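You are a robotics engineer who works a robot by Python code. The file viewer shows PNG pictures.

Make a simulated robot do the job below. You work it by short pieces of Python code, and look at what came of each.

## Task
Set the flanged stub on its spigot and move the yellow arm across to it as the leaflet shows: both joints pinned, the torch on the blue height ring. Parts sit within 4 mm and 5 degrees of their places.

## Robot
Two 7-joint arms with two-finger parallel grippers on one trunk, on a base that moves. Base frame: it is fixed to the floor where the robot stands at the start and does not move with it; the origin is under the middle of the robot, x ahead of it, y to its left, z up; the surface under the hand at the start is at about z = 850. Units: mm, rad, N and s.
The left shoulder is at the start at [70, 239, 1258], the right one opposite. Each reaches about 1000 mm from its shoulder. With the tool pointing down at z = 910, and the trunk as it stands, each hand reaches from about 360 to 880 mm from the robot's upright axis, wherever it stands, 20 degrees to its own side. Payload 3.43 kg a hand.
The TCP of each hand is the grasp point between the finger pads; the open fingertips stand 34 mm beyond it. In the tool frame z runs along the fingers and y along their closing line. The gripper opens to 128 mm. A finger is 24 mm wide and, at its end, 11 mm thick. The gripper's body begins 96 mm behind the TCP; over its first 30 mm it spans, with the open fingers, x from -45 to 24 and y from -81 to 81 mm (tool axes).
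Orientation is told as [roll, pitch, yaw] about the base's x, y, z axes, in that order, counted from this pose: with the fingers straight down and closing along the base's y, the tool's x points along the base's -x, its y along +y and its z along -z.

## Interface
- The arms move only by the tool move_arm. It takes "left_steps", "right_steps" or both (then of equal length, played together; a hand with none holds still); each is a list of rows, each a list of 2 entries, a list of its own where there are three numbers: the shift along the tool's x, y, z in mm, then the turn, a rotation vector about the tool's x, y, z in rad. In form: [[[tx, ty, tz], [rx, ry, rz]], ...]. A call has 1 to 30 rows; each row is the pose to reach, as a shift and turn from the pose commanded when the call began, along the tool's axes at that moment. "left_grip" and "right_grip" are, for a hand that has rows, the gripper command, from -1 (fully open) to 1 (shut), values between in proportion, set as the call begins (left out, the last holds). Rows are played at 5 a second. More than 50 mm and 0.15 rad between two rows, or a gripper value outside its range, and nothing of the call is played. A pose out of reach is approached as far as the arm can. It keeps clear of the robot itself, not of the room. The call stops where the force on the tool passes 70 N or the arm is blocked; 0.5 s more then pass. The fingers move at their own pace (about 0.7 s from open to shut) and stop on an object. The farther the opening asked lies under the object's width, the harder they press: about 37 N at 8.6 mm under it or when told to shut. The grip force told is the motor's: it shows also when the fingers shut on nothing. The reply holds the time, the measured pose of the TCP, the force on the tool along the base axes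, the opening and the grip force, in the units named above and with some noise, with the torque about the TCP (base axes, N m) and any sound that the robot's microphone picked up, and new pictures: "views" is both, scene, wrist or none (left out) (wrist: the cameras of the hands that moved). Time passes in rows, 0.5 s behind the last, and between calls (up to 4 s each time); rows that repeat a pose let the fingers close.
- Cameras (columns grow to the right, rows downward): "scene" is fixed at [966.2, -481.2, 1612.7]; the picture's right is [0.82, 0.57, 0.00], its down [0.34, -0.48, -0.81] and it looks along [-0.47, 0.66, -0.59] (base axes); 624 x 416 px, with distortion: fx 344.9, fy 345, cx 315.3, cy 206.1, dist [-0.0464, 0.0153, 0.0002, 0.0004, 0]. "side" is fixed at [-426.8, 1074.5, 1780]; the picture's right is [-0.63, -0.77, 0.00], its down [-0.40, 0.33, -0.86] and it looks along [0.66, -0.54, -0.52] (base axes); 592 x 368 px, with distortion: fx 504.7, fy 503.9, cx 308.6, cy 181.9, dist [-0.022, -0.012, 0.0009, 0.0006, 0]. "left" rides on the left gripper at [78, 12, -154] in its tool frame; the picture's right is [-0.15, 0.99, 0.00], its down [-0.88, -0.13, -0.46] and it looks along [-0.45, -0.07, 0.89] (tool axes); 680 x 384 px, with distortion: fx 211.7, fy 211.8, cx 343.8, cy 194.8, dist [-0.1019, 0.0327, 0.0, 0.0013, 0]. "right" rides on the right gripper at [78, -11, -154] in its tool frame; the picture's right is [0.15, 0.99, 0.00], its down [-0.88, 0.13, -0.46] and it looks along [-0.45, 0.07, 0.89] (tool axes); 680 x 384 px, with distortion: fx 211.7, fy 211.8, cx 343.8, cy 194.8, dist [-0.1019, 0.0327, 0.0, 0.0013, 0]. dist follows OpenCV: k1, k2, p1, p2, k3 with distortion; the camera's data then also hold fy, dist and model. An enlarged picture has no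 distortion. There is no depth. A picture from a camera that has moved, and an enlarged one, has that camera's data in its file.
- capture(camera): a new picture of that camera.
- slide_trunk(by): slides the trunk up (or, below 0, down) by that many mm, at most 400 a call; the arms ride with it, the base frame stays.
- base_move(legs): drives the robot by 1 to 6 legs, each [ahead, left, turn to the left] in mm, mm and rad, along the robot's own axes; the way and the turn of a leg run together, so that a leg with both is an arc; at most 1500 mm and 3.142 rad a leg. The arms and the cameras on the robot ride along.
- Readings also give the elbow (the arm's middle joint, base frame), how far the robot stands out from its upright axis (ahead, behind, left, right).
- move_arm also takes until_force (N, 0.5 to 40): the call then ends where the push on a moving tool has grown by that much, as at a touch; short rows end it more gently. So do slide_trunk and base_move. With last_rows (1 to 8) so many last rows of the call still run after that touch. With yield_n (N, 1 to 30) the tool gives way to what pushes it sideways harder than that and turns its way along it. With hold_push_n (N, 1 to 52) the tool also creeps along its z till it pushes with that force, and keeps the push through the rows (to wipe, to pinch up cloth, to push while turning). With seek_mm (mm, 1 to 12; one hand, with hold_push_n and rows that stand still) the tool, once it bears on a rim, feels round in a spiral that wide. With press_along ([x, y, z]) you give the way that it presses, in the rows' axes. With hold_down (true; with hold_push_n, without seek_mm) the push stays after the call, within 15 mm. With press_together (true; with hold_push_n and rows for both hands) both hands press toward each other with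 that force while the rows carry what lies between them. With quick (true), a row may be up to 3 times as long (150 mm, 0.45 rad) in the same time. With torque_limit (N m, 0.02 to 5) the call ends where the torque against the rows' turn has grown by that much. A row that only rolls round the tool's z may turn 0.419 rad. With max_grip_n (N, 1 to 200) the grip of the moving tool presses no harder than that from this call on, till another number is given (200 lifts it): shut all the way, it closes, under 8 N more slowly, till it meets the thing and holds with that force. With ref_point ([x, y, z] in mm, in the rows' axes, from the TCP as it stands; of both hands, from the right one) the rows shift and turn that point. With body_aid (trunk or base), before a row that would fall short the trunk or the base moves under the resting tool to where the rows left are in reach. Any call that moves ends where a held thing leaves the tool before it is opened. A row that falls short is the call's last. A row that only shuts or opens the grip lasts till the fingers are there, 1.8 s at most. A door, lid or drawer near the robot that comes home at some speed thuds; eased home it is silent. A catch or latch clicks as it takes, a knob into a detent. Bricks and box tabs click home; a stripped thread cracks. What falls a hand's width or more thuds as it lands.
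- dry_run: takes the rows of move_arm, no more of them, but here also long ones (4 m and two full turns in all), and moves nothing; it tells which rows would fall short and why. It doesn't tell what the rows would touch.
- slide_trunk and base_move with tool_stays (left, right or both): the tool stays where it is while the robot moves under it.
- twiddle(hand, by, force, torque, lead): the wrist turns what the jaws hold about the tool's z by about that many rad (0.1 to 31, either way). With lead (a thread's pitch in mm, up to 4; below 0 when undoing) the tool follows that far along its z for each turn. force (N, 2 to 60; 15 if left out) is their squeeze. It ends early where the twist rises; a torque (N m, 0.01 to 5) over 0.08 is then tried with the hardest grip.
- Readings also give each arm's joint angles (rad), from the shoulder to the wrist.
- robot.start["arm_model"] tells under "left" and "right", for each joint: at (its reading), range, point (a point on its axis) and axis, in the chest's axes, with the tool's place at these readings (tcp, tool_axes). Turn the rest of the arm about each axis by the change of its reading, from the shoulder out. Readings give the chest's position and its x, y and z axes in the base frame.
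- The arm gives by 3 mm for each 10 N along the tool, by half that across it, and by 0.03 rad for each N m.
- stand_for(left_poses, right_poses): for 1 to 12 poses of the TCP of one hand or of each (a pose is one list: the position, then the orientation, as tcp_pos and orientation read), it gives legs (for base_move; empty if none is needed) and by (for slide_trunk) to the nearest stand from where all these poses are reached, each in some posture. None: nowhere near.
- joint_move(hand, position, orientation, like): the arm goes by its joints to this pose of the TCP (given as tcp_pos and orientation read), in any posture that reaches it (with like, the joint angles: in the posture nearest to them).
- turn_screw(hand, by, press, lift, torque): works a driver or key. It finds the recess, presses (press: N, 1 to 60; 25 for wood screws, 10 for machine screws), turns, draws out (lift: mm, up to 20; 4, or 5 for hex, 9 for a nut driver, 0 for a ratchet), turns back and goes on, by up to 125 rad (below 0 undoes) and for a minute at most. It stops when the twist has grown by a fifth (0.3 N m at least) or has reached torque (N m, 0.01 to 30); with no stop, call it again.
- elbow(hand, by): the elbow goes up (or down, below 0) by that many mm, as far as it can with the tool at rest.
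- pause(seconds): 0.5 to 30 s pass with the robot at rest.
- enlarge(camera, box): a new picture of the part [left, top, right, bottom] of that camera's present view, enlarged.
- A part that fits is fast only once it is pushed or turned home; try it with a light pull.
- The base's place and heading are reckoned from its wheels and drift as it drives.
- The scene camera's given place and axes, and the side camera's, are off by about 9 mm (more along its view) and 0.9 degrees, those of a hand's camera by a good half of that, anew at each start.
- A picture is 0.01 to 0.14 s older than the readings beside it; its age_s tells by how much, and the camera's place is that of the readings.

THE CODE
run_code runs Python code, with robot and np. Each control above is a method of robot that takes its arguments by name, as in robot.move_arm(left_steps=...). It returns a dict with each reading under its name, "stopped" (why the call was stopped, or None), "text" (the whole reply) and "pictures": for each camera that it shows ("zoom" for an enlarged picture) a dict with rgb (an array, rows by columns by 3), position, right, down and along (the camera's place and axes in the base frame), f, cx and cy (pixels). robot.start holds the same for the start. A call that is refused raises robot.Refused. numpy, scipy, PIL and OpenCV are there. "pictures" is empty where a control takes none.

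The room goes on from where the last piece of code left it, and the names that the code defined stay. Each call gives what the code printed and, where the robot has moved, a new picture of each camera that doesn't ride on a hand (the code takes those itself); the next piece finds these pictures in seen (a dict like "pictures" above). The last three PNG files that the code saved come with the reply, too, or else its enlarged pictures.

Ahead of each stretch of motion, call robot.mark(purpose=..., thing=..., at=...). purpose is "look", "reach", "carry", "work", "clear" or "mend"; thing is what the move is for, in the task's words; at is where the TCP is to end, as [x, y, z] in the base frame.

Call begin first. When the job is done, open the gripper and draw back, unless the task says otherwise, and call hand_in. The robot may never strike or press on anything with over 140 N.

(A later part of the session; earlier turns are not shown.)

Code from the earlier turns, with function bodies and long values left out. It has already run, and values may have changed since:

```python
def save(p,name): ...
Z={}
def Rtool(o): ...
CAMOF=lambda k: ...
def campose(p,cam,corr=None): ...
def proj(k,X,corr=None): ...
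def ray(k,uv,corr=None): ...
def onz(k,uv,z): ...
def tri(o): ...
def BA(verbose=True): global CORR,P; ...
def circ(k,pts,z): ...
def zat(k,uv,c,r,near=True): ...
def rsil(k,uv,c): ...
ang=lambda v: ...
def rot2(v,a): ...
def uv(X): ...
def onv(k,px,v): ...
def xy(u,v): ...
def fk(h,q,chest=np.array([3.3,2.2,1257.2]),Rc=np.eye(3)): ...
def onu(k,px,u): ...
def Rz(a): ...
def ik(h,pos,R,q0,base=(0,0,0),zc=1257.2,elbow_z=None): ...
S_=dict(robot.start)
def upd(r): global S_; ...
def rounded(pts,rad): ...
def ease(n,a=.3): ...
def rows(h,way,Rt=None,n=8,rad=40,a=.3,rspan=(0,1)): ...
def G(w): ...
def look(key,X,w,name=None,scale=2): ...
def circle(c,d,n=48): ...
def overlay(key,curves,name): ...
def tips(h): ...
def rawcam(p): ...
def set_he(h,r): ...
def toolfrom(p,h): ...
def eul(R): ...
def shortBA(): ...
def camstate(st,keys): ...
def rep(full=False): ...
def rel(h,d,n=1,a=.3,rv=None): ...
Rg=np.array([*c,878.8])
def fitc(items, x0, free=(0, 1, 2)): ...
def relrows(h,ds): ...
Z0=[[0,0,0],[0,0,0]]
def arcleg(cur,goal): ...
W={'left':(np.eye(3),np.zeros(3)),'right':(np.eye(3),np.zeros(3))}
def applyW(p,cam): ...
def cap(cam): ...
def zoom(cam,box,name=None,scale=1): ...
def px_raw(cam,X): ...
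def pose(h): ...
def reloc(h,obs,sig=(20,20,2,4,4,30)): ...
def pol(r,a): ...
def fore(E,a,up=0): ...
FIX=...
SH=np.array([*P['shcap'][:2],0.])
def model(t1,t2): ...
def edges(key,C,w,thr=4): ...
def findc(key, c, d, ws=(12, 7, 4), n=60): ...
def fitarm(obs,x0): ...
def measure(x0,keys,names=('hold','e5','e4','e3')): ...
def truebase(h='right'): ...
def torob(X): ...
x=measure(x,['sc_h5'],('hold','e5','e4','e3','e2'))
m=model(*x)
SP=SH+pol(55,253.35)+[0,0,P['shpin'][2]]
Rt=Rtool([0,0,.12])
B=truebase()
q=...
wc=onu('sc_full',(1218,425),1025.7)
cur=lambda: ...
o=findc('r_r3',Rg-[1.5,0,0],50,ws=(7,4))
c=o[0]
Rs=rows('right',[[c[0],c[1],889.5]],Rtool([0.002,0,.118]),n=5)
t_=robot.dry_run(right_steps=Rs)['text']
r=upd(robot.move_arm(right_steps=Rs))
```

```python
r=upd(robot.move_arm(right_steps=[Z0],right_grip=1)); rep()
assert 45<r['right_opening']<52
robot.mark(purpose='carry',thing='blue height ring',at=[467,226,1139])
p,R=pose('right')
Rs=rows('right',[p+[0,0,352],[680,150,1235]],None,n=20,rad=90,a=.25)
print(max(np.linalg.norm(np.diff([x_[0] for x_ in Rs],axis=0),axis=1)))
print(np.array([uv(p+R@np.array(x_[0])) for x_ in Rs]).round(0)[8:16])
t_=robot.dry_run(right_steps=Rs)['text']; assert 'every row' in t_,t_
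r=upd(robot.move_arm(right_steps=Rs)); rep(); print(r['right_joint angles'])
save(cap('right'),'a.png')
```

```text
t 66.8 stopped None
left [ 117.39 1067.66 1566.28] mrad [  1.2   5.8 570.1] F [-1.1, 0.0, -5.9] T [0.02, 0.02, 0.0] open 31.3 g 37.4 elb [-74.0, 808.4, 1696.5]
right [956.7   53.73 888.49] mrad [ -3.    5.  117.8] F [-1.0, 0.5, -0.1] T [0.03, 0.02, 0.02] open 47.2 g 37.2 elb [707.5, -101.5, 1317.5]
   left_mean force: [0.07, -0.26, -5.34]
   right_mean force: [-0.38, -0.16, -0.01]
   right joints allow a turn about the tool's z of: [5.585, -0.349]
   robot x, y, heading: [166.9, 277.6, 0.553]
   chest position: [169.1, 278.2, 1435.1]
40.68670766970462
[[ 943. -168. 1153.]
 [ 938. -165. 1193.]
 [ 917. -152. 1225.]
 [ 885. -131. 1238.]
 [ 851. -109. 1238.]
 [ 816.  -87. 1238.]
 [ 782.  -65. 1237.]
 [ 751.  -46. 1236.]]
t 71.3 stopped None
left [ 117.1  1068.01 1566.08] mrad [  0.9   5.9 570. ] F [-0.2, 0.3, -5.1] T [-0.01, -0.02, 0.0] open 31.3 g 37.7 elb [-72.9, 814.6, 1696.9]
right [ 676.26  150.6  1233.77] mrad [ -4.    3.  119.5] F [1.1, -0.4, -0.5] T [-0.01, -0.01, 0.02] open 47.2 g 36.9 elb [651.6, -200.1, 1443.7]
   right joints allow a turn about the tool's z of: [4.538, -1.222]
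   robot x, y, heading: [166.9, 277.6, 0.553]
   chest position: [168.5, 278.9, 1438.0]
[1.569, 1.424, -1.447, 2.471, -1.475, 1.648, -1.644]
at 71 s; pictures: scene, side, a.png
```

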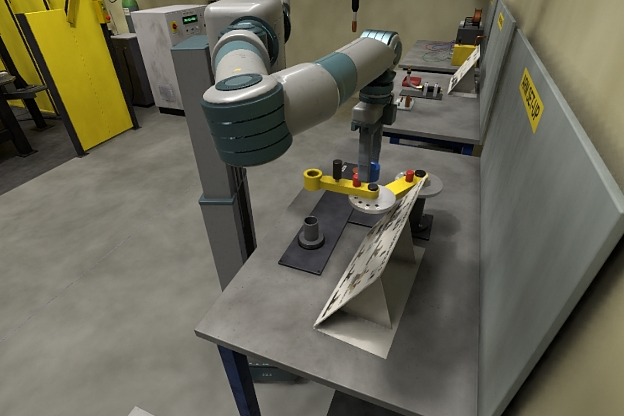

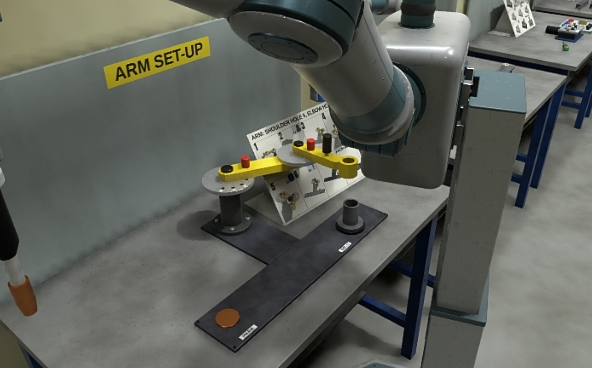

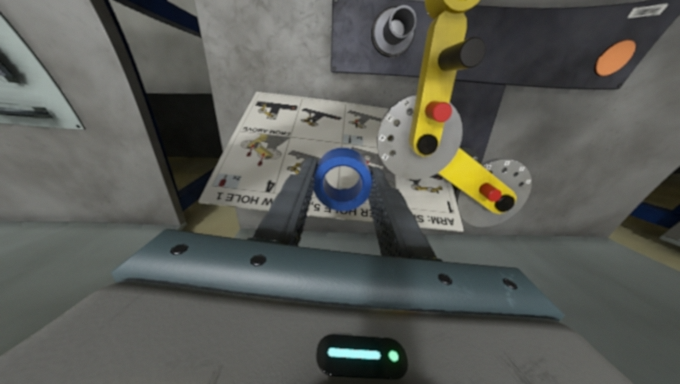

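```python
leg=arcleg(truebase(),[5,185,.09]); print(leg)
r=upd(robot.base_move(legs=[leg],tool_stays='right')); rep(); print(r['right_joint angles'])
cur=lambda:[circle(c,d,48 if d>20 else 14) for c,d in m.values()]+[tips('right'),circle(SP,24)]+[P[n] for n in FIX]
look('r_b1',[620,300,1000],260); overlay('r_b1',cur(),'a.png')
look('r_b2',[540,100,860],220); overlay('r_b2',cur(),'b.png')
```

```text
[-185.91509578695437, -40.81248514878235, -0.4796482261486533]
t 76.2 stopped None
left [ 323.17  906.36 1566.51] mrad [-0.9  4.1 95.8] F [0.4, -0.2, -4.6] T [-0.02, 0.0, -0.04] open 31.3 g 36.8 elb [29.9, 766.8, 1697.2]
right [ 678.52  153.24 1233.24] mrad [  1.5  -3.5 120.1] F [0.4, -0.2, -0.8] T [-0.01, -0.01, 0.01] open 47.2 g 37.0 elb [506.8, -156.0, 1443.7]
   robot x, y, heading: [2.8, 183.8, 0.075]
   chest position: [9.5, 184.7, 1436.1]
[1.588, 0.398, -1.497, 1.487, -1.567, 1.644, -2.084]
at 76 s; pictures: scene, side, a.png, b.png
```

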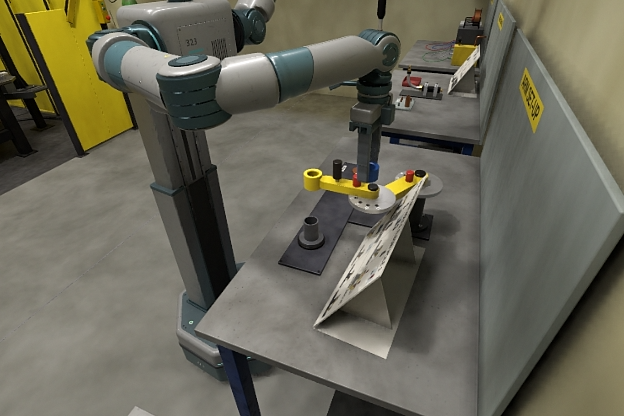

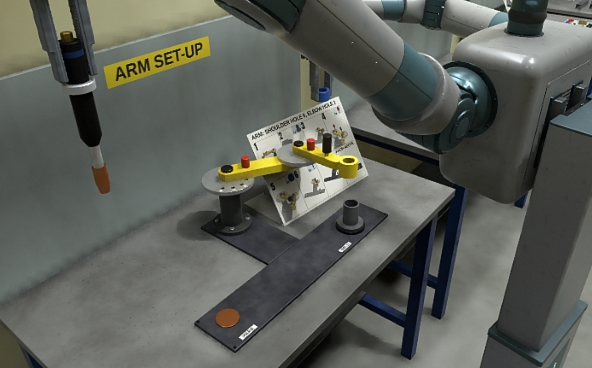

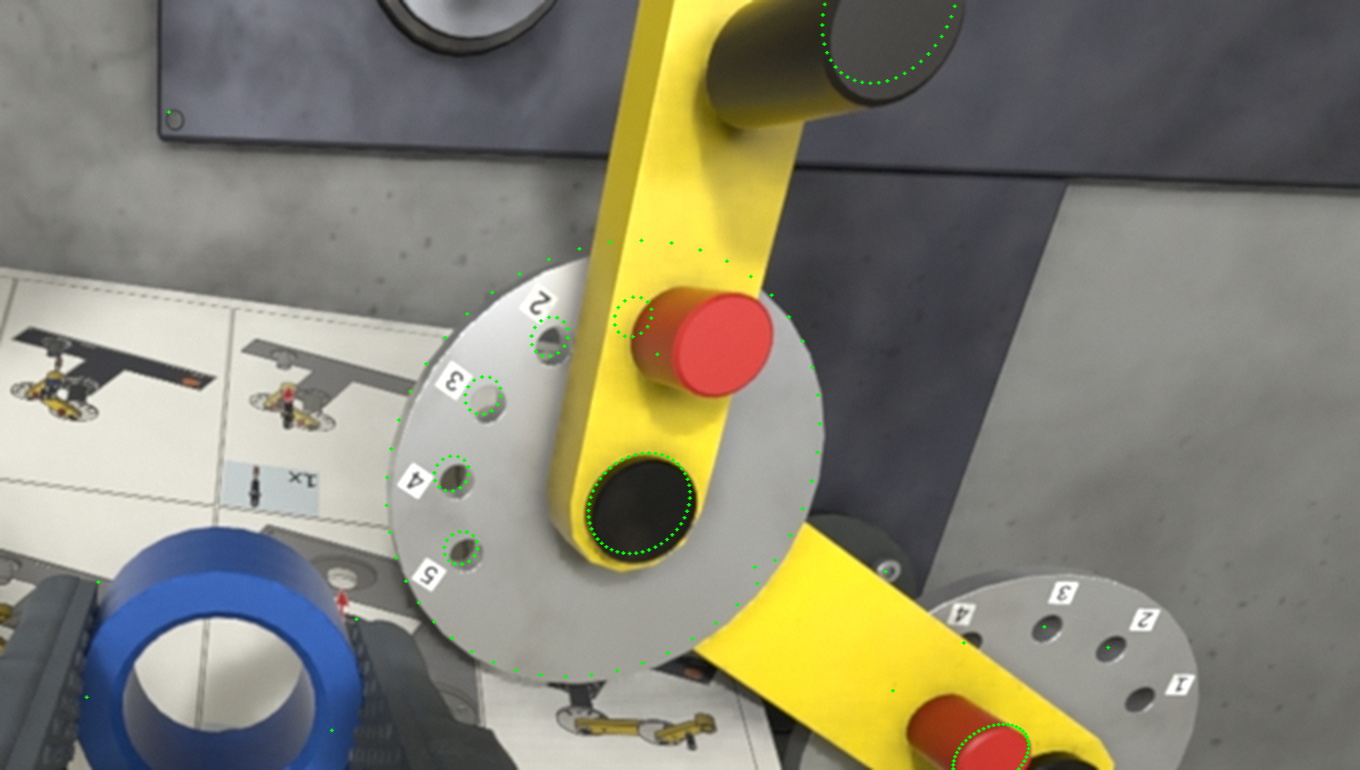

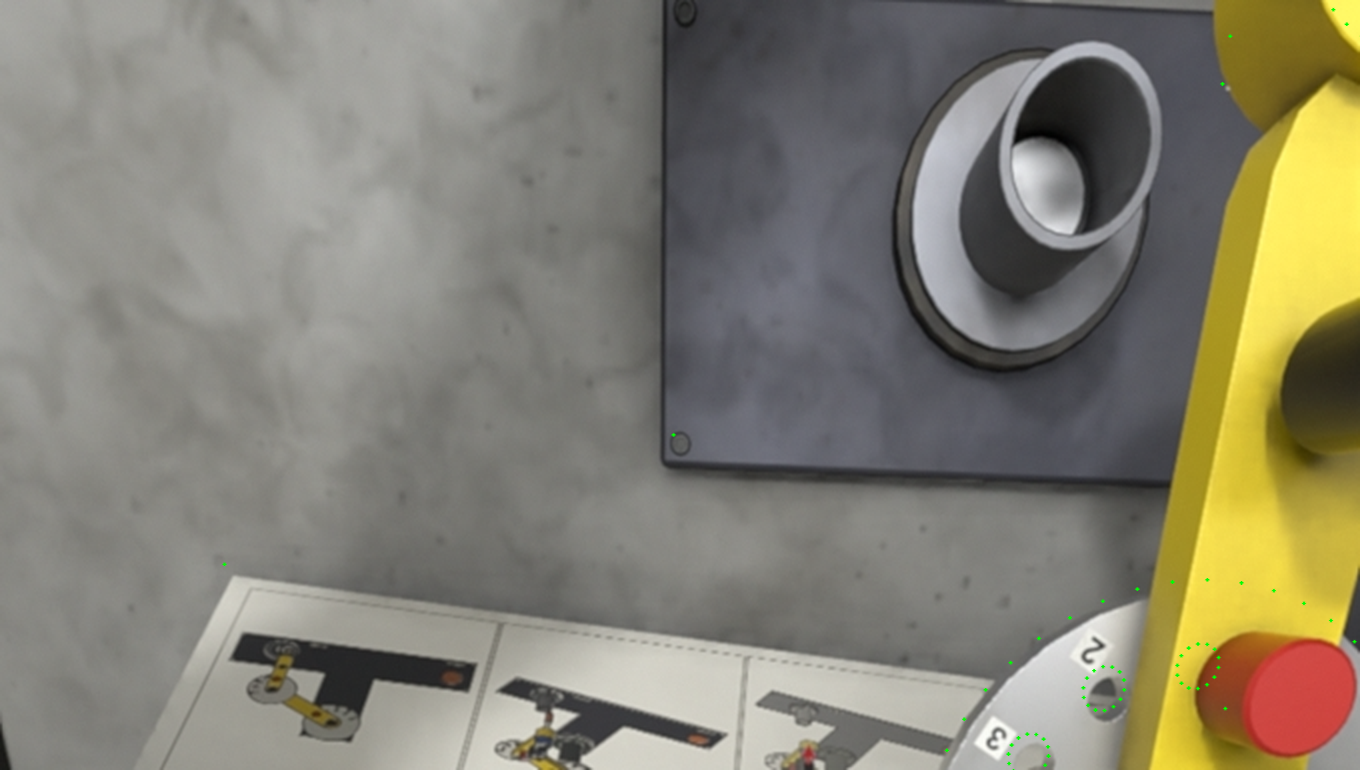

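```python
reloc('right',[('r_b1',m[n][0],px) for n,px in dict(e2=(553,346),e3=(487,403),e4=(456,480),e5=(464,554),cap=(642,511)).items()]+[('r_b1',n,px) for n,px in dict(h3=(1047,629),h2=(1111,649),b2=(888,571)).items()]+[('r_b2',n,px) for n,px in dict(s_wf=(680,443),s_wn=(685,9),lfBR=(233,575)).items()],sig=(10,10,4,8,8,15))
look('sd_b3',[560,260,1080],150); look('sc_b3',[560,260,1080],150)
x=measure(x,['sc_b3','sd_b3'],('hold','e5','e4','e3','e2')); m=model(*x)
H=m['hold'][0]; print(H,findc('sd_b3',*m['hold']),findc('sc_b3',*m['hold']),'nominal',model(253.35,193.35)['hold'][0])
p,R=pose('right')
Rs=rows('right',[[H[0],H[1],1222],[H[0],H[1],1150]],Rtool([0,0.002,eul(R)[2]]),n=11,rad=45)
t_=robot.dry_run(right_steps=Rs)['text']; assert 'every row' in t_,t_
r=upd(robot.move_arm(right_steps=Rs)); rep()
p,R=pose('right'); rt=np.array([H[0],H[1],p[2]-9.5])
cur=lambda:[circle(*m['hold']),circle(*m['handle']),circle(rt,49.6),circle(rt-[0,0,29.5],49.6),tips('right')]+[P[n] for n in FIX]
look('r_b4',H+[0,0,20],220); overlay('r_b4',cur(),'a.png')
look('sc_b4',H+[0,0,20],80); overlay('sc_b4',cur(),'b.png')
look('sd_b4',H+[0,0,20],80); overlay('sd_b4',cur(),'c.png')
```

```text
corr [-2.55 -2.02  1.73 -2.82 -2.61 -4.25] res [   0.    -1.1   -0.1    0.3   -0.2    0.5    1.1    0.1    0.     0.2    0.6    0.4    0.6    0.8 -128.9   -2.1   -0.7   -0.4   -0.7    1.2    0.9   -1.7]
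right true [ 675.97  151.22 1234.97] [ -1.6   -5.79 115.9 ]
angles [253.33 192.4 ] rel -60.92 [('sc_b3', 'hold'), ('sc_b3', 'e5'), ('sc_b3', 'e4'), ('sc_b3', 'e3'), ('sc_b3', 'e2'), ('sd_b3', 'hold')] [ 0.6 -1.   0.6 -1.4  0.7 -1.5  0.7 -1.6  0.6 -1.4  0.2 -1.5]
[ 466.49  226.84 1100.5 ] (array([ 465.71,  227.66, 1100.5 ]), np.float64(53.7), 59) (array([ 466.71,  226.14, 1100.5 ]), np.float64(53.7), 60) nominal [ 467.24  223.91 1100.5 ]
t 79.2 stopped None
left [ 323.65  906.8  1566.2 ] mrad [-1.5  4.2 96. ] F [0.1, -0.4, -4.5] T [0.0, 0.0, 0.03] open 31.3 g 37.3 elb [30.2, 765.9, 1695.7]
right [ 466.46  227.41 1149.24] mrad [ -3.4   0.9 113.7] F [0.5, 0.1, -1.9] T [0.0, -0.02, 0.02] open 47.2 g 36.9 elb [511.9, -119.5, 1384.2]
   right joints allow a turn about the tool's z of: [4.538, -1.571]
   robot x, y, heading: [2.8, 183.8, 0.075]
   chest position: [8.6, 185.0, 1435.1]
at 79 s; pictures: scene, side, a.png, b.png, c.png
```

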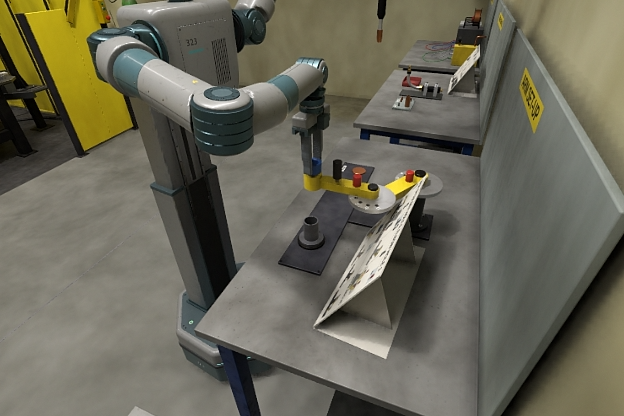

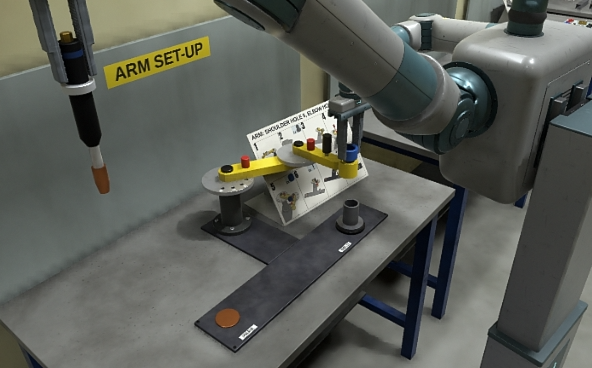

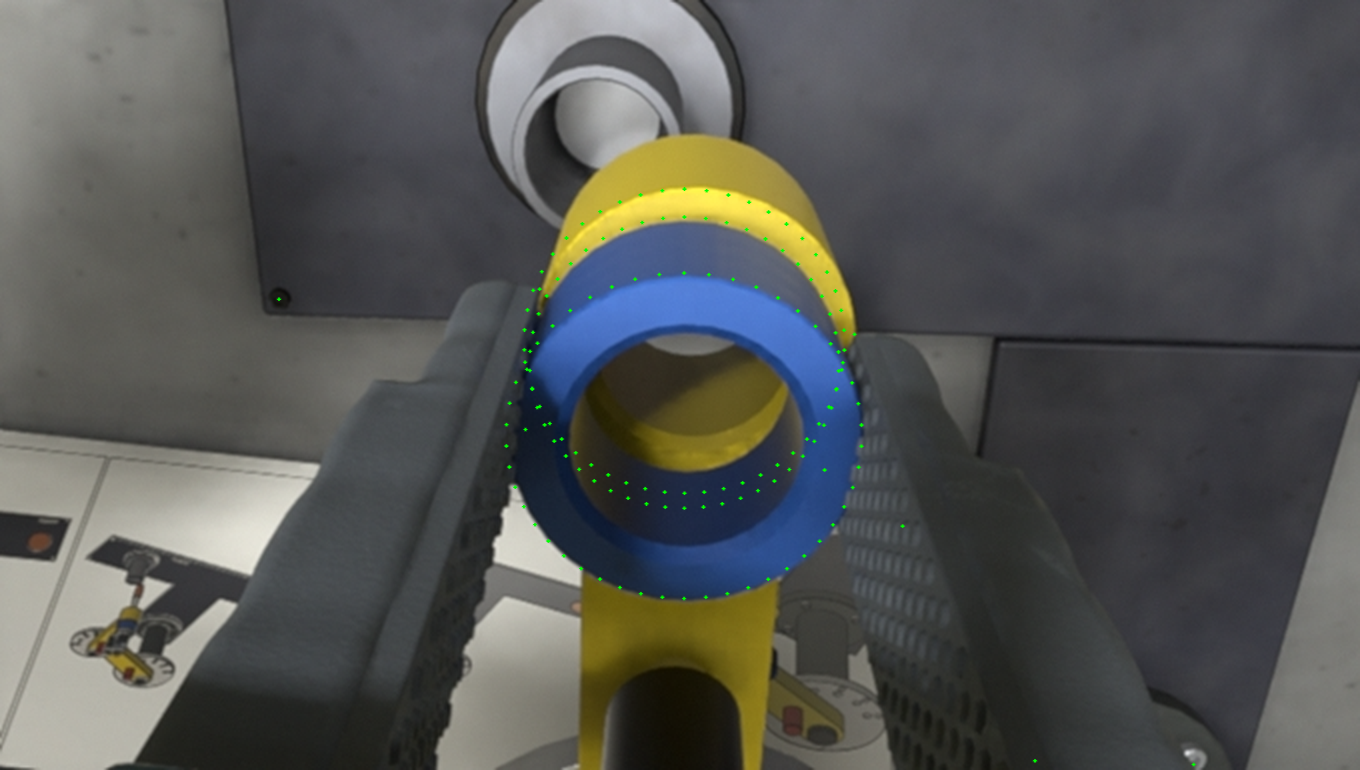

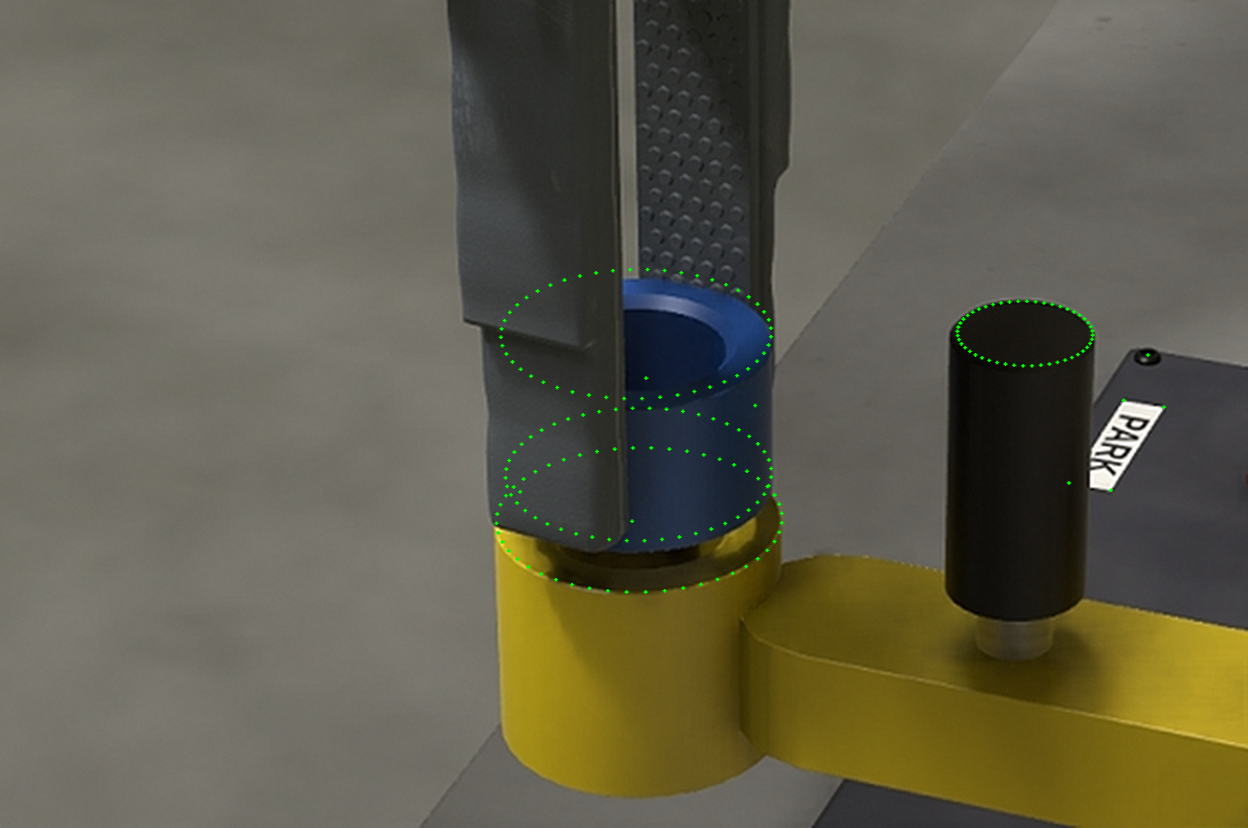

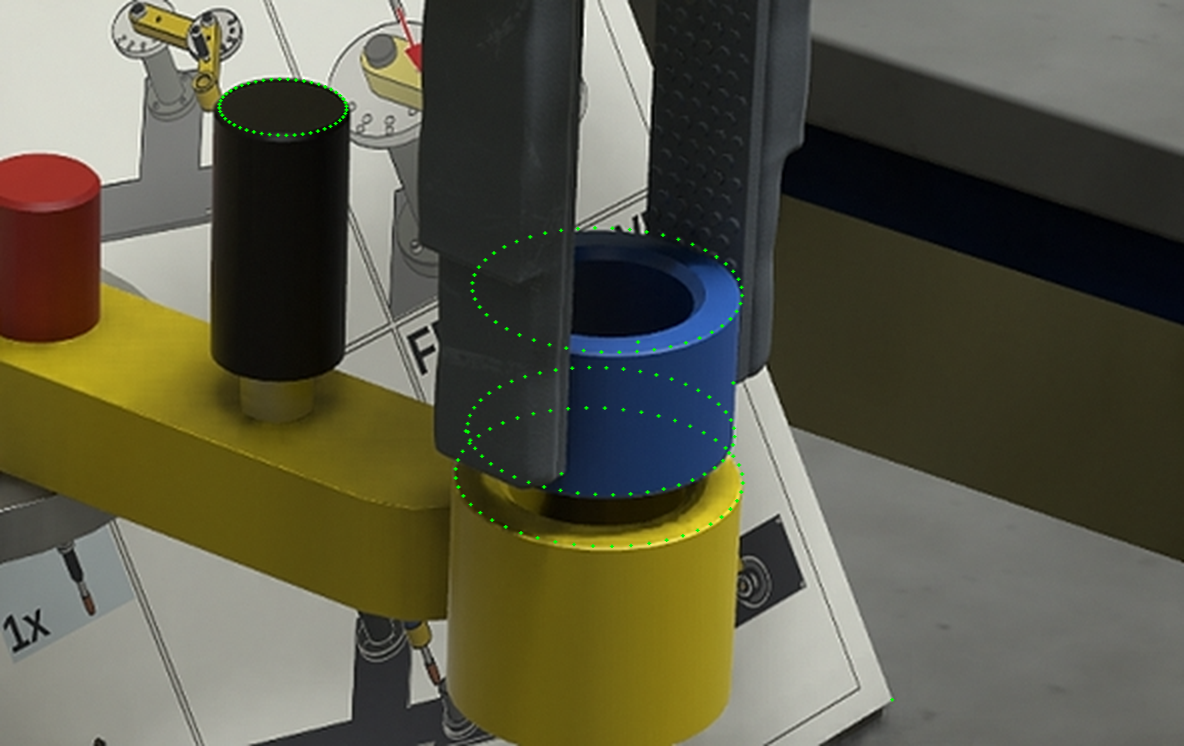

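```python
ds=[[-.7,.2,-z] for z in(1.5,4,6.5,8.5,10,11)]
r=upd(robot.move_arm(right_steps=relrows('right',ds),until_force=5)); rep()
rt=np.array([H[0],H[1],1130])
look('r_b5',H+[0,0,20],220); overlay('r_b5',cur(),'a.png')
look('sc_b5',H+[0,0,20],80); overlay('sc_b5',cur(),'b.png')
look('sd_b5',H+[0,0,20],80); overlay('sd_b5',cur(),'c.png')
```

```text
t 80.5 stopped None
left [ 323.58  905.86 1566.67] mrad [-0.9  4.6 93. ] F [1.0, 0.2, -5.7] T [-0.01, 0.01, 0.01] open 31.3 g 36.8 elb [31.5, 768.4, 1696.4]
right [ 464.87  225.79 1142.09] mrad [ -4.1   0.2 115.4] F [0.7, 0.7, 1.8] T [-0.04, -0.01, -0.02] open 47.2 g 37.0 elb [511.0, -117.6, 1384.6]
   right joints allow a turn about the tool's z of: [4.538, -1.571]
   robot x, y, heading: [2.8, 183.8, 0.075]
   chest position: [8.0, 184.8, 1437.8]
at 81 s; pictures: scene, side, a.png, b.png, c.png
```

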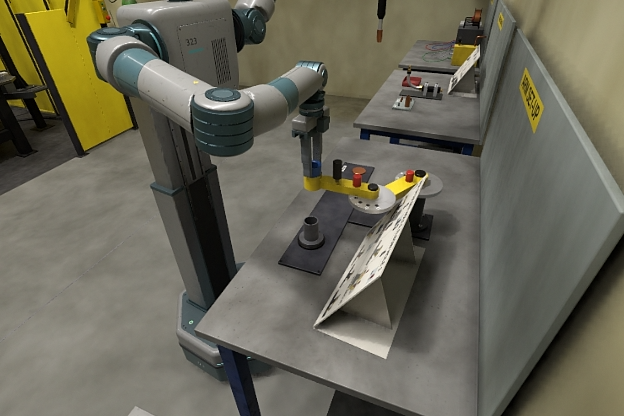

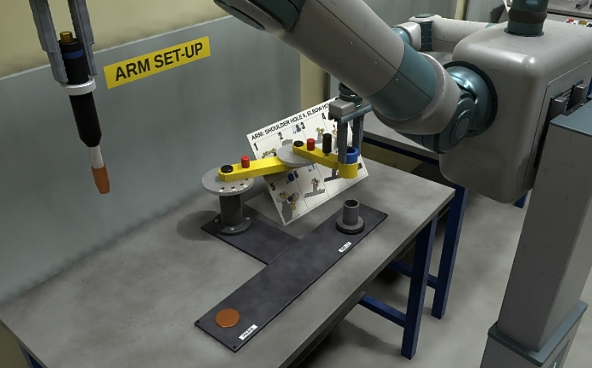

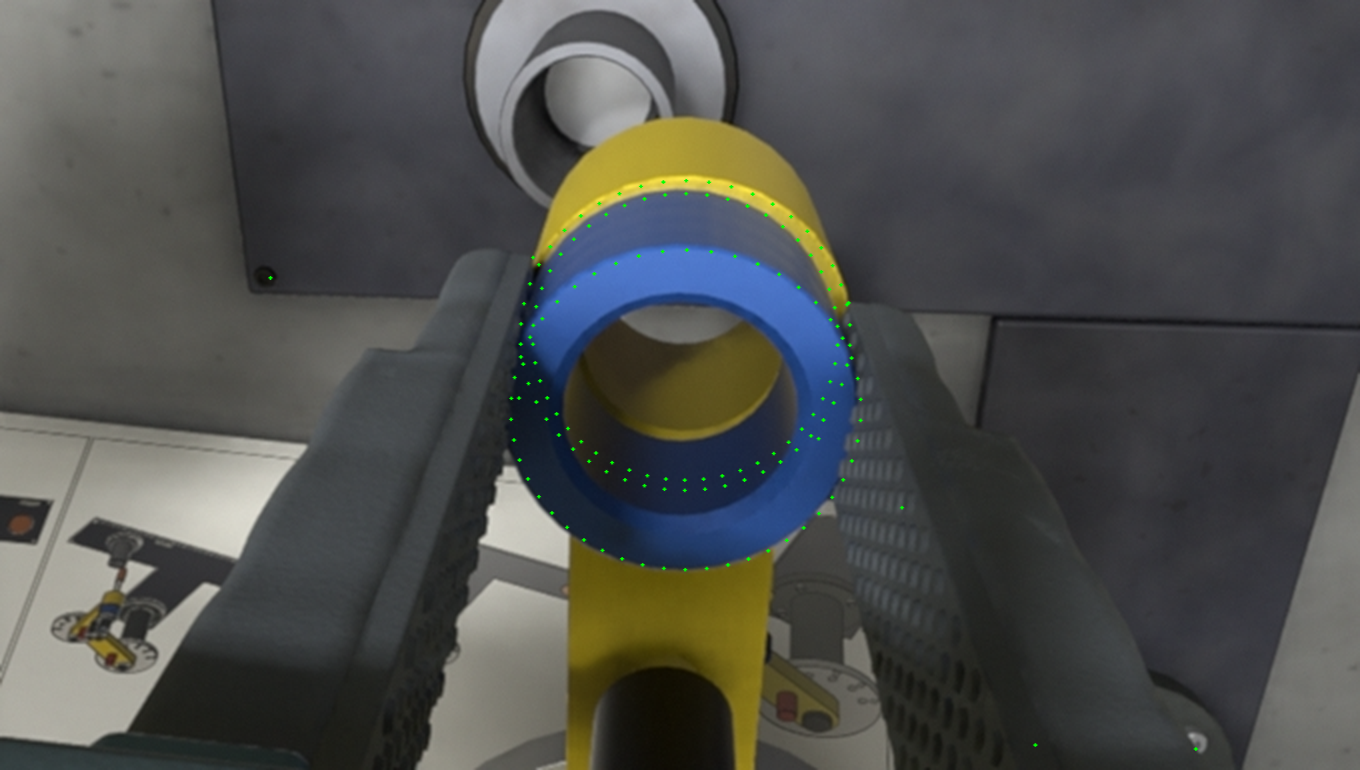

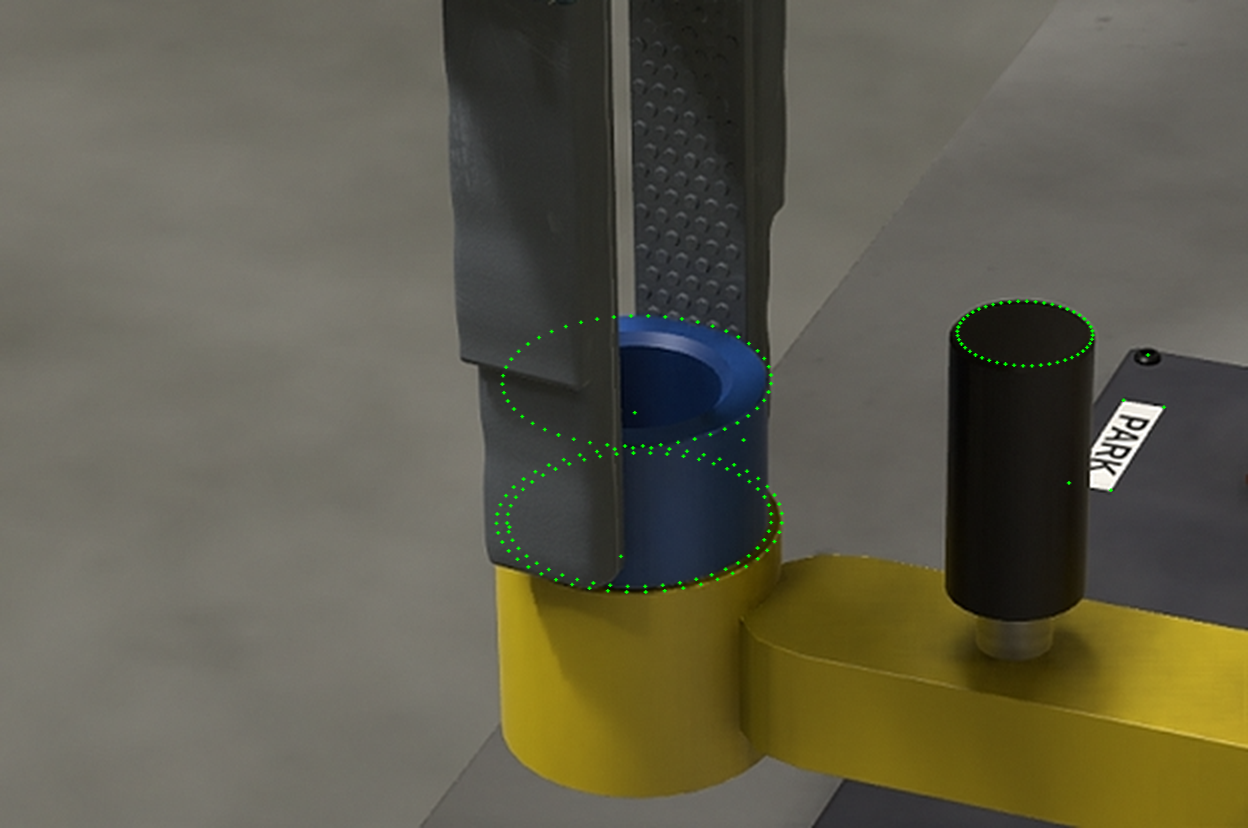

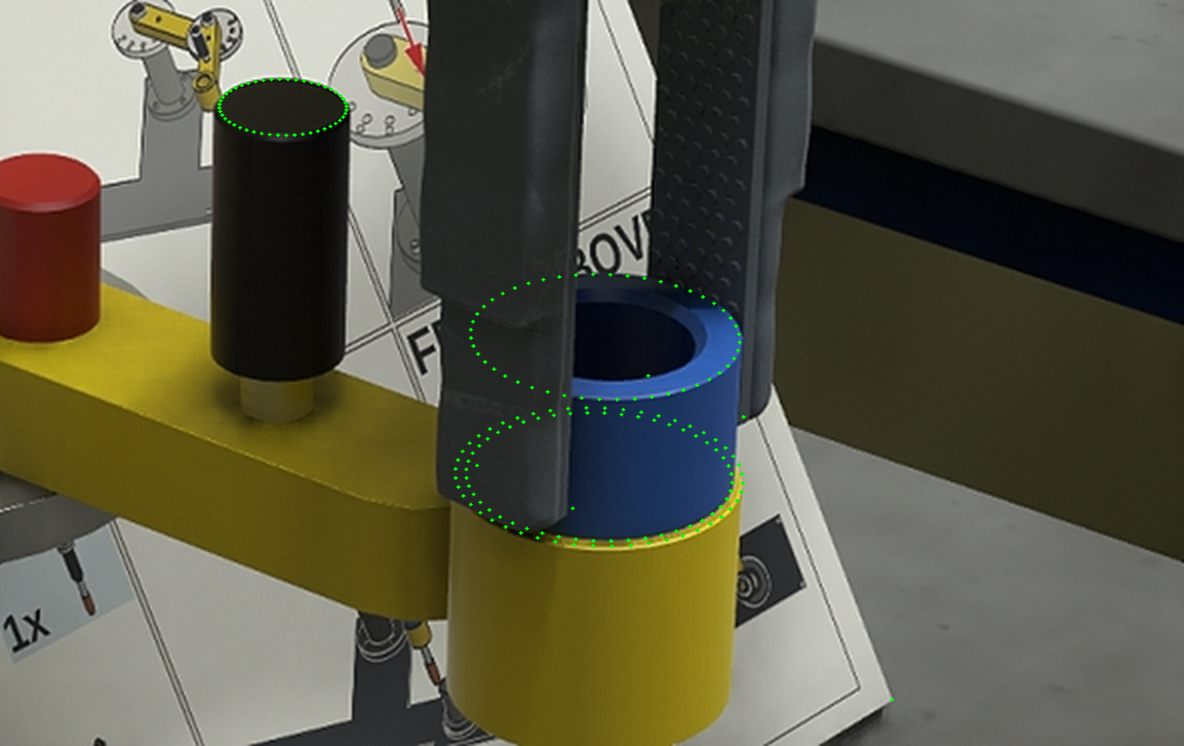

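```python
robot.mark(purpose='clear',thing='blue height ring',at=[440,-90,1250])
p,R=pose('right')
Rs=[Z0]+rows('right',[p+[0,0,95],[440,-90,1250]],None,n=12,rad=55)
t_=robot.dry_run(right_steps=Rs)['text']; assert 'every row' in t_,t_
r=upd(robot.move_arm(right_steps=Rs,right_grip=G(76))); rep()
W['left']=W['right']
look('sc_b6',H+[0,0,20],80); look('sd_b6',H+[0,0,20],80); overlay('sd_b6',cur(),'a.png')
o={k:findc(k,rt,49.6) for k in('sc_b6','sd_b6')}; print(o); RT=tri({k:proj(k,v[0]) for k,v in o.items()}); print('ring top',RT)
look('l_b6',P['pad'],200); overlay('l_b6',cur(),'b.png')
look('l_b7',P['h3'],150); overlay('l_b7',cur(),'c.png')
```

```text
t 83.8 stopped None
left [ 323.67  905.51 1566.66] mrad [-0.6  4.7 93. ] F [0.1, 0.6, -5.4] T [0.01, 0.02, 0.01] open 31.3 g 36.9 elb [37.6, 766.6, 1696.9]
right [ 441.33  -90.14 1245.3 ] mrad [ -0.7   0.7 115.8] F [0.4, -1.0, -0.6] T [0.01, -0.01, 0.01] open 76.1 g 0.0 elb [321.5, -416.4, 1440.4]
   right joints allow a turn about the tool's z of: [4.887, -1.047]
   robot x, y, heading: [2.8, 183.8, 0.075]
   chest position: [7.1, 183.1, 1435.6]
{'sc_b6': (array([ 465.98,  225.98, 1130.  ]), np.float64(49.9), 57), 'sd_b6': (array([ 466.47,  226.54, 1130.  ]), np.float64(50.0), 51)}
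ring top [ 466.16  226.35 1129.97]
at 84 s; pictures: scene, side, a.png, b.png, c.png
```

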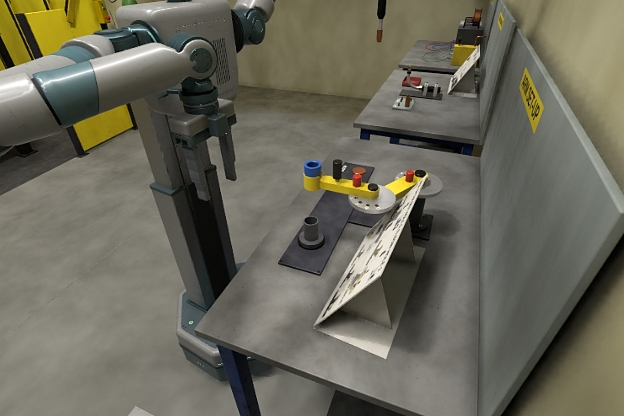

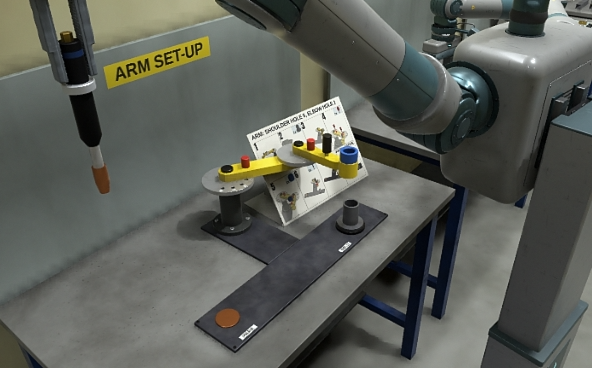

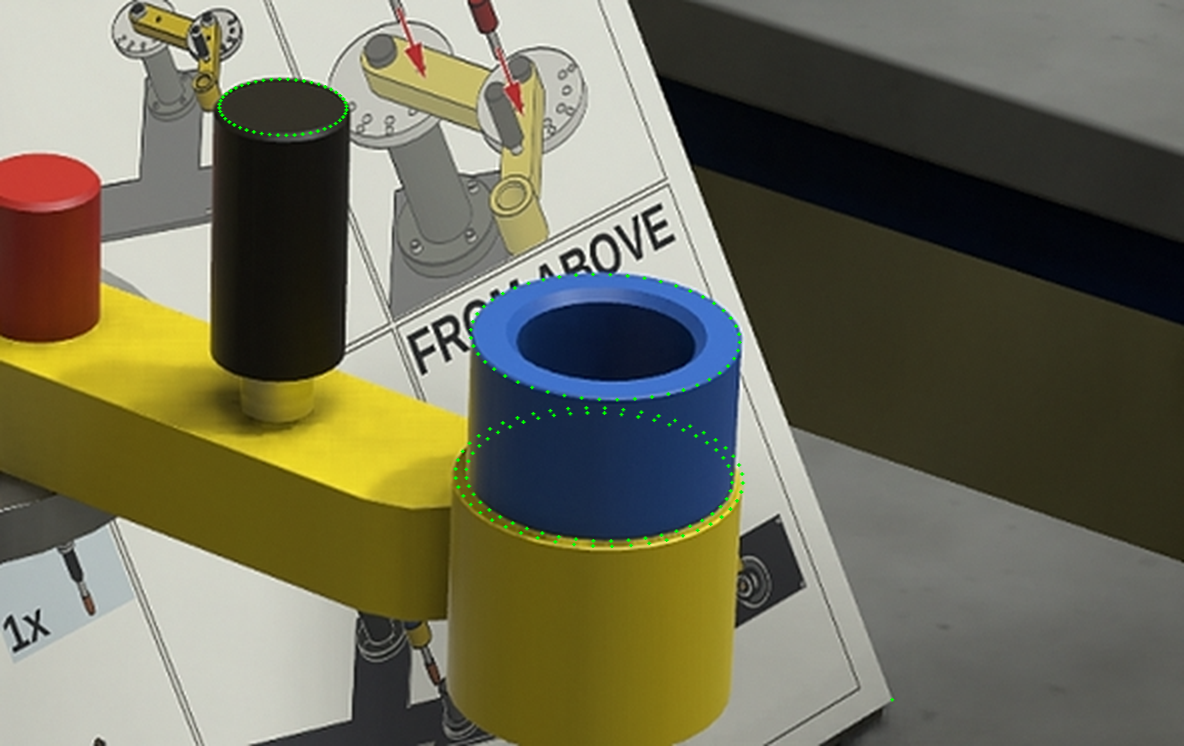

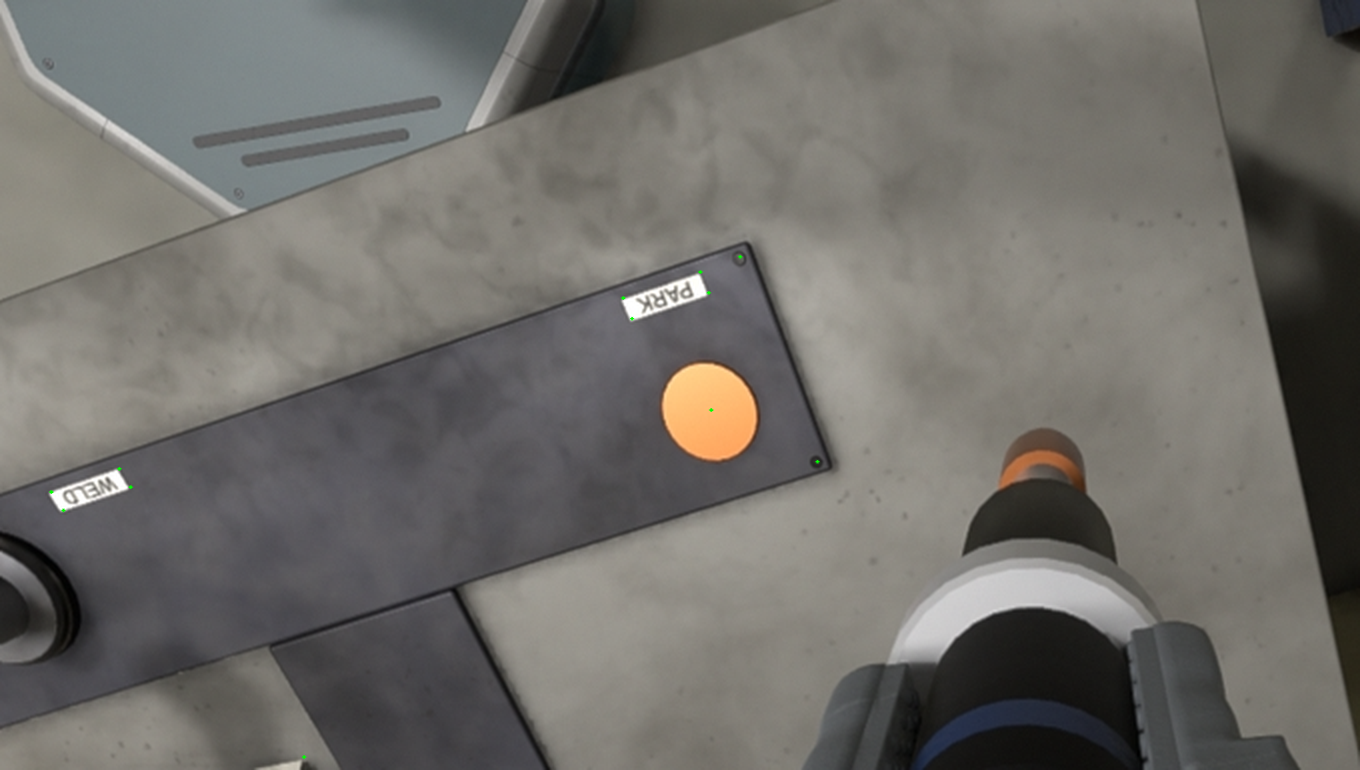

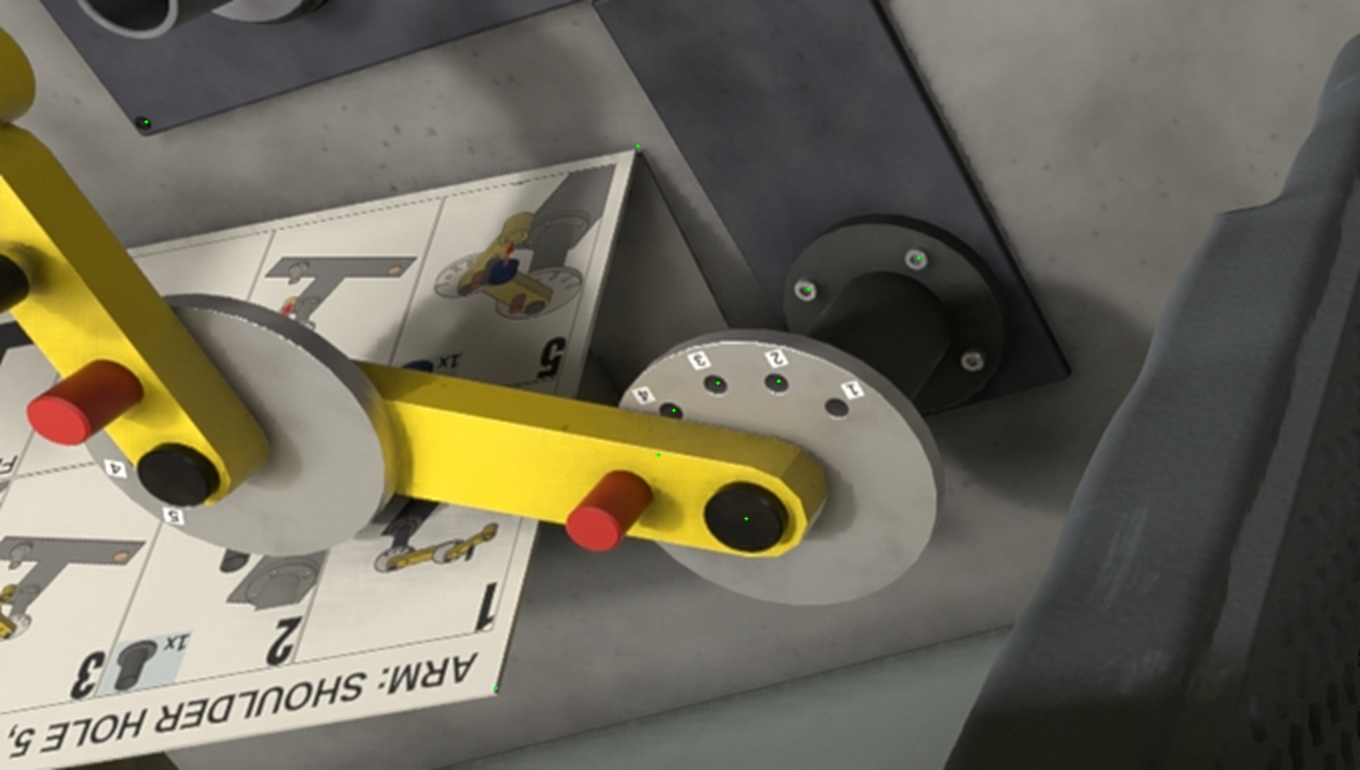

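```python
p,R=pose('left'); print(px_raw('side',p+R@[0,0,227])[0],px_raw('scene',p+R@[0,0,227])[0])
assert np.linalg.norm(px_raw('scene',p+R@[0,0,227])[0][0]-[379,41])<3
robot.mark(purpose='carry',thing='torch',at=[467,225,1181])
Ls=rows('left',[[RT[0]+.8,RT[1],1455],[RT[0]+.8,RT[1],1376]],Rtool([0.002,0.003,0.004]),n=23,rad=70,a=.25,rspan=(0,.8))
print(max(np.linalg.norm(np.diff([x_[0] for x_ in Ls],axis=0),axis=1)))
t_=robot.dry_run(left_steps=Ls+rows('left',[[RT[0],RT[1],1180]],Rtool([0.002,0.003,0.004]),n=1,rad=0))['text']; assert 'every row' in t_,t_
r=upd(robot.move_arm(left_steps=Ls)); rep()
def torchc(c,ztip): return [circle([c[0],c[1],ztip+dz],d,n) for dz,d,n in((0,16,16),(48,22,20),(101,31.8,30),(176,46,40))]
zt=pose('left')[0][2]-227
cur=lambda:[circle(RT,49.6)]+torchc(RT,zt)+[tips('left')]
look('sc_t7',RT+[0,0,100],190); overlay('sc_t7',cur(),'a.png')
look('sd_t7',RT+[0,0,100],190); overlay('sd_t7',cur(),'b.png')
look('l_t7',RT,130); overlay('l_t7',cur(),'c.png')
```

```text
[[105.16 192.12]] [[378.78  42.51]]
44.08703389886869
Traceback (most recent call last):
  File "code52", line 7, in <module>
    t_=robot.dry_run(left_steps=Ls+rows('left',[[RT[0],RT[1],1180]],Rtool([0.002,0.003,0.004]),n=1,rad=0))['text']; assert 'every row' in t_,t_
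                                                                                                                           ^^^^^^^^^^^^^^^^^
AssertionError: left hand would fall short: row 17, 18, 19, 20, 21, 22, 23, 24 (row 17: joint 2 at its end (1 is at the shoulder); short by 44.0 mm and 0.0 rad; another posture of the arm reaches the last pose; with body_aid the robot looks for a place from which the rows are in reach)
at 84 s; pictures: scene, side
```

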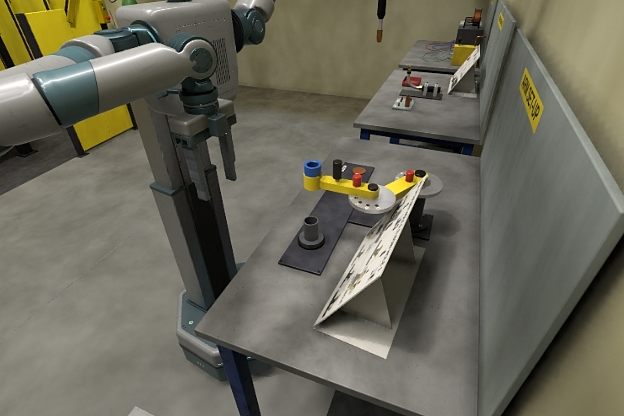

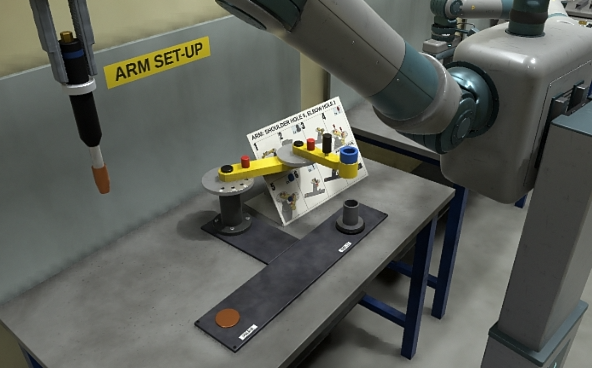

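```python
print(S_['left_joint angles'])
B=truebase('left'); p,R=pose('left'); Rt=Rtool([0.002,0.003,0.004])
for sh in [(0,-260),(20,-330),(30,-380)]:
    d=Rz(B[2])@np.array([*sh,0]); T2=RT-d
    Ls=rows('left',[[T2[0],T2[1],1455],[T2[0],T2[1],1376],[T2[0],T2[1],1175]],Rt,n=26,rad=0,rspan=(0,.5))
    print(sh,robot.dry_run(left_steps=Ls)['text'][:200])
    q=np.array(S_['left_joint angles'])
    for pos in [(p+[T2[0],T2[1],1455])/2,[T2[0],T2[1],1455],[T2[0],T2[1],1376],[T2[0],T2[1],1280],[T2[0],T2[1],1180]]:
        q,e,pts=ik('left',np.array(pos),Rt,q,B,1436); print('  ',q,round(e,1))
```

```text
[0.106, 2.218, -0.014, 1.267, 2.171, -1.843, -0.253]
(0, -260) every row is in reach
   [ 0.02  2.35  0.13  1.82  2.36 -1.52  0.18] 0.0
   [-0.35  2.52  0.61  2.01  2.4  -1.28  0.69] 0.0
   [-0.44  2.51  0.56  2.13  2.28 -1.1   0.78] 0.0
   [-0.62  2.52  0.51  2.23  2.05 -0.91  0.93] 0.0
   [-0.86  2.52  0.5   2.25  1.74 -0.79  1.15] 0.0
(20, -330) every row is in reach
   [ 0.07  2.3   0.09  1.78  2.31 -1.57  0.13] 0.0
   [-0.17  2.52  0.32  2.04  2.45 -1.23  0.47] 0.0
   [-0.27  2.5   0.27  2.16  2.33 -1.03  0.55] 0.0
   [-0.44  2.52  0.2   2.26  2.12 -0.79  0.69] 0.0
   [-0.69  2.52  0.19  2.28  1.79 -0.62  0.95] 0.0
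(30, -380) every row is in reach
   [ 0.1   2.27  0.06  1.75  2.28 -1.6   0.09] 0.0
   [-0.1   2.44  0.23  2.02  2.4  -1.28  0.39] 0.0
   [-0.19  2.41  0.17  2.15  2.27 -1.1   0.47] 0.0
   [-0.37  2.4   0.11  2.24  2.07 -0.87  0.61] 0.0
   [-0.62  2.41  0.08  2.26  1.79 -0.65  0.81] 0.0
at 84 s; pictures: scene, side
```

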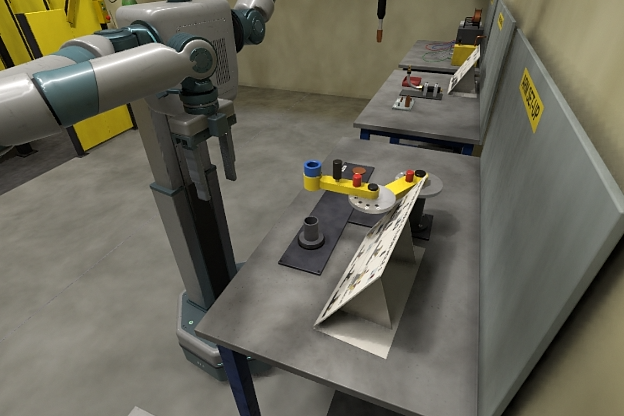

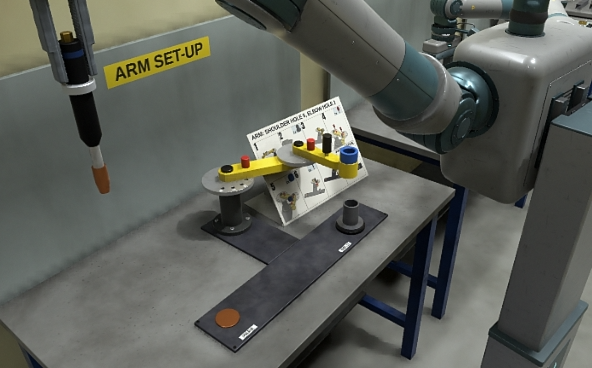

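```python
robot.mark(purpose='carry',thing='torch',at=[467,225,1181])
r=upd(robot.base_move(legs=[[5,-380,0]])); rep()
cur=lambda:[circle(RT,49.6),circle(*m['handle'])]+[P[n] for n in FIX]
look('l_c1',P['Wf']*.5+P['Kf']*.5,260); overlay('l_c1',cur(),'a.png')
look('l_c2',[560,320,1050],240); overlay('l_c2',cur(),'b.png')
```

```text
t 86.7 stopped None
left [ 359.49  536.49 1566.88] mrad [-0.   2.4 88.7] F [0.1, 0.1, -4.5] T [0.01, 0.03, -0.01] open 31.3 g 36.8 elb [65.4, 398.8, 1695.6]
right [ 477.02 -459.3  1246.26] mrad [  1.7   1.3 114.2] F [0.2, -0.5, -0.1] T [0.05, -0.05, 0.0] open 76.1 g 0.1 elb [352.3, -784.1, 1440.1]
   robot x, y, heading: [33.1, -189.2, 0.071]
   chest position: [37.6, -187.6, 1435.1]
at 87 s; pictures: scene, side, a.png, b.png
```

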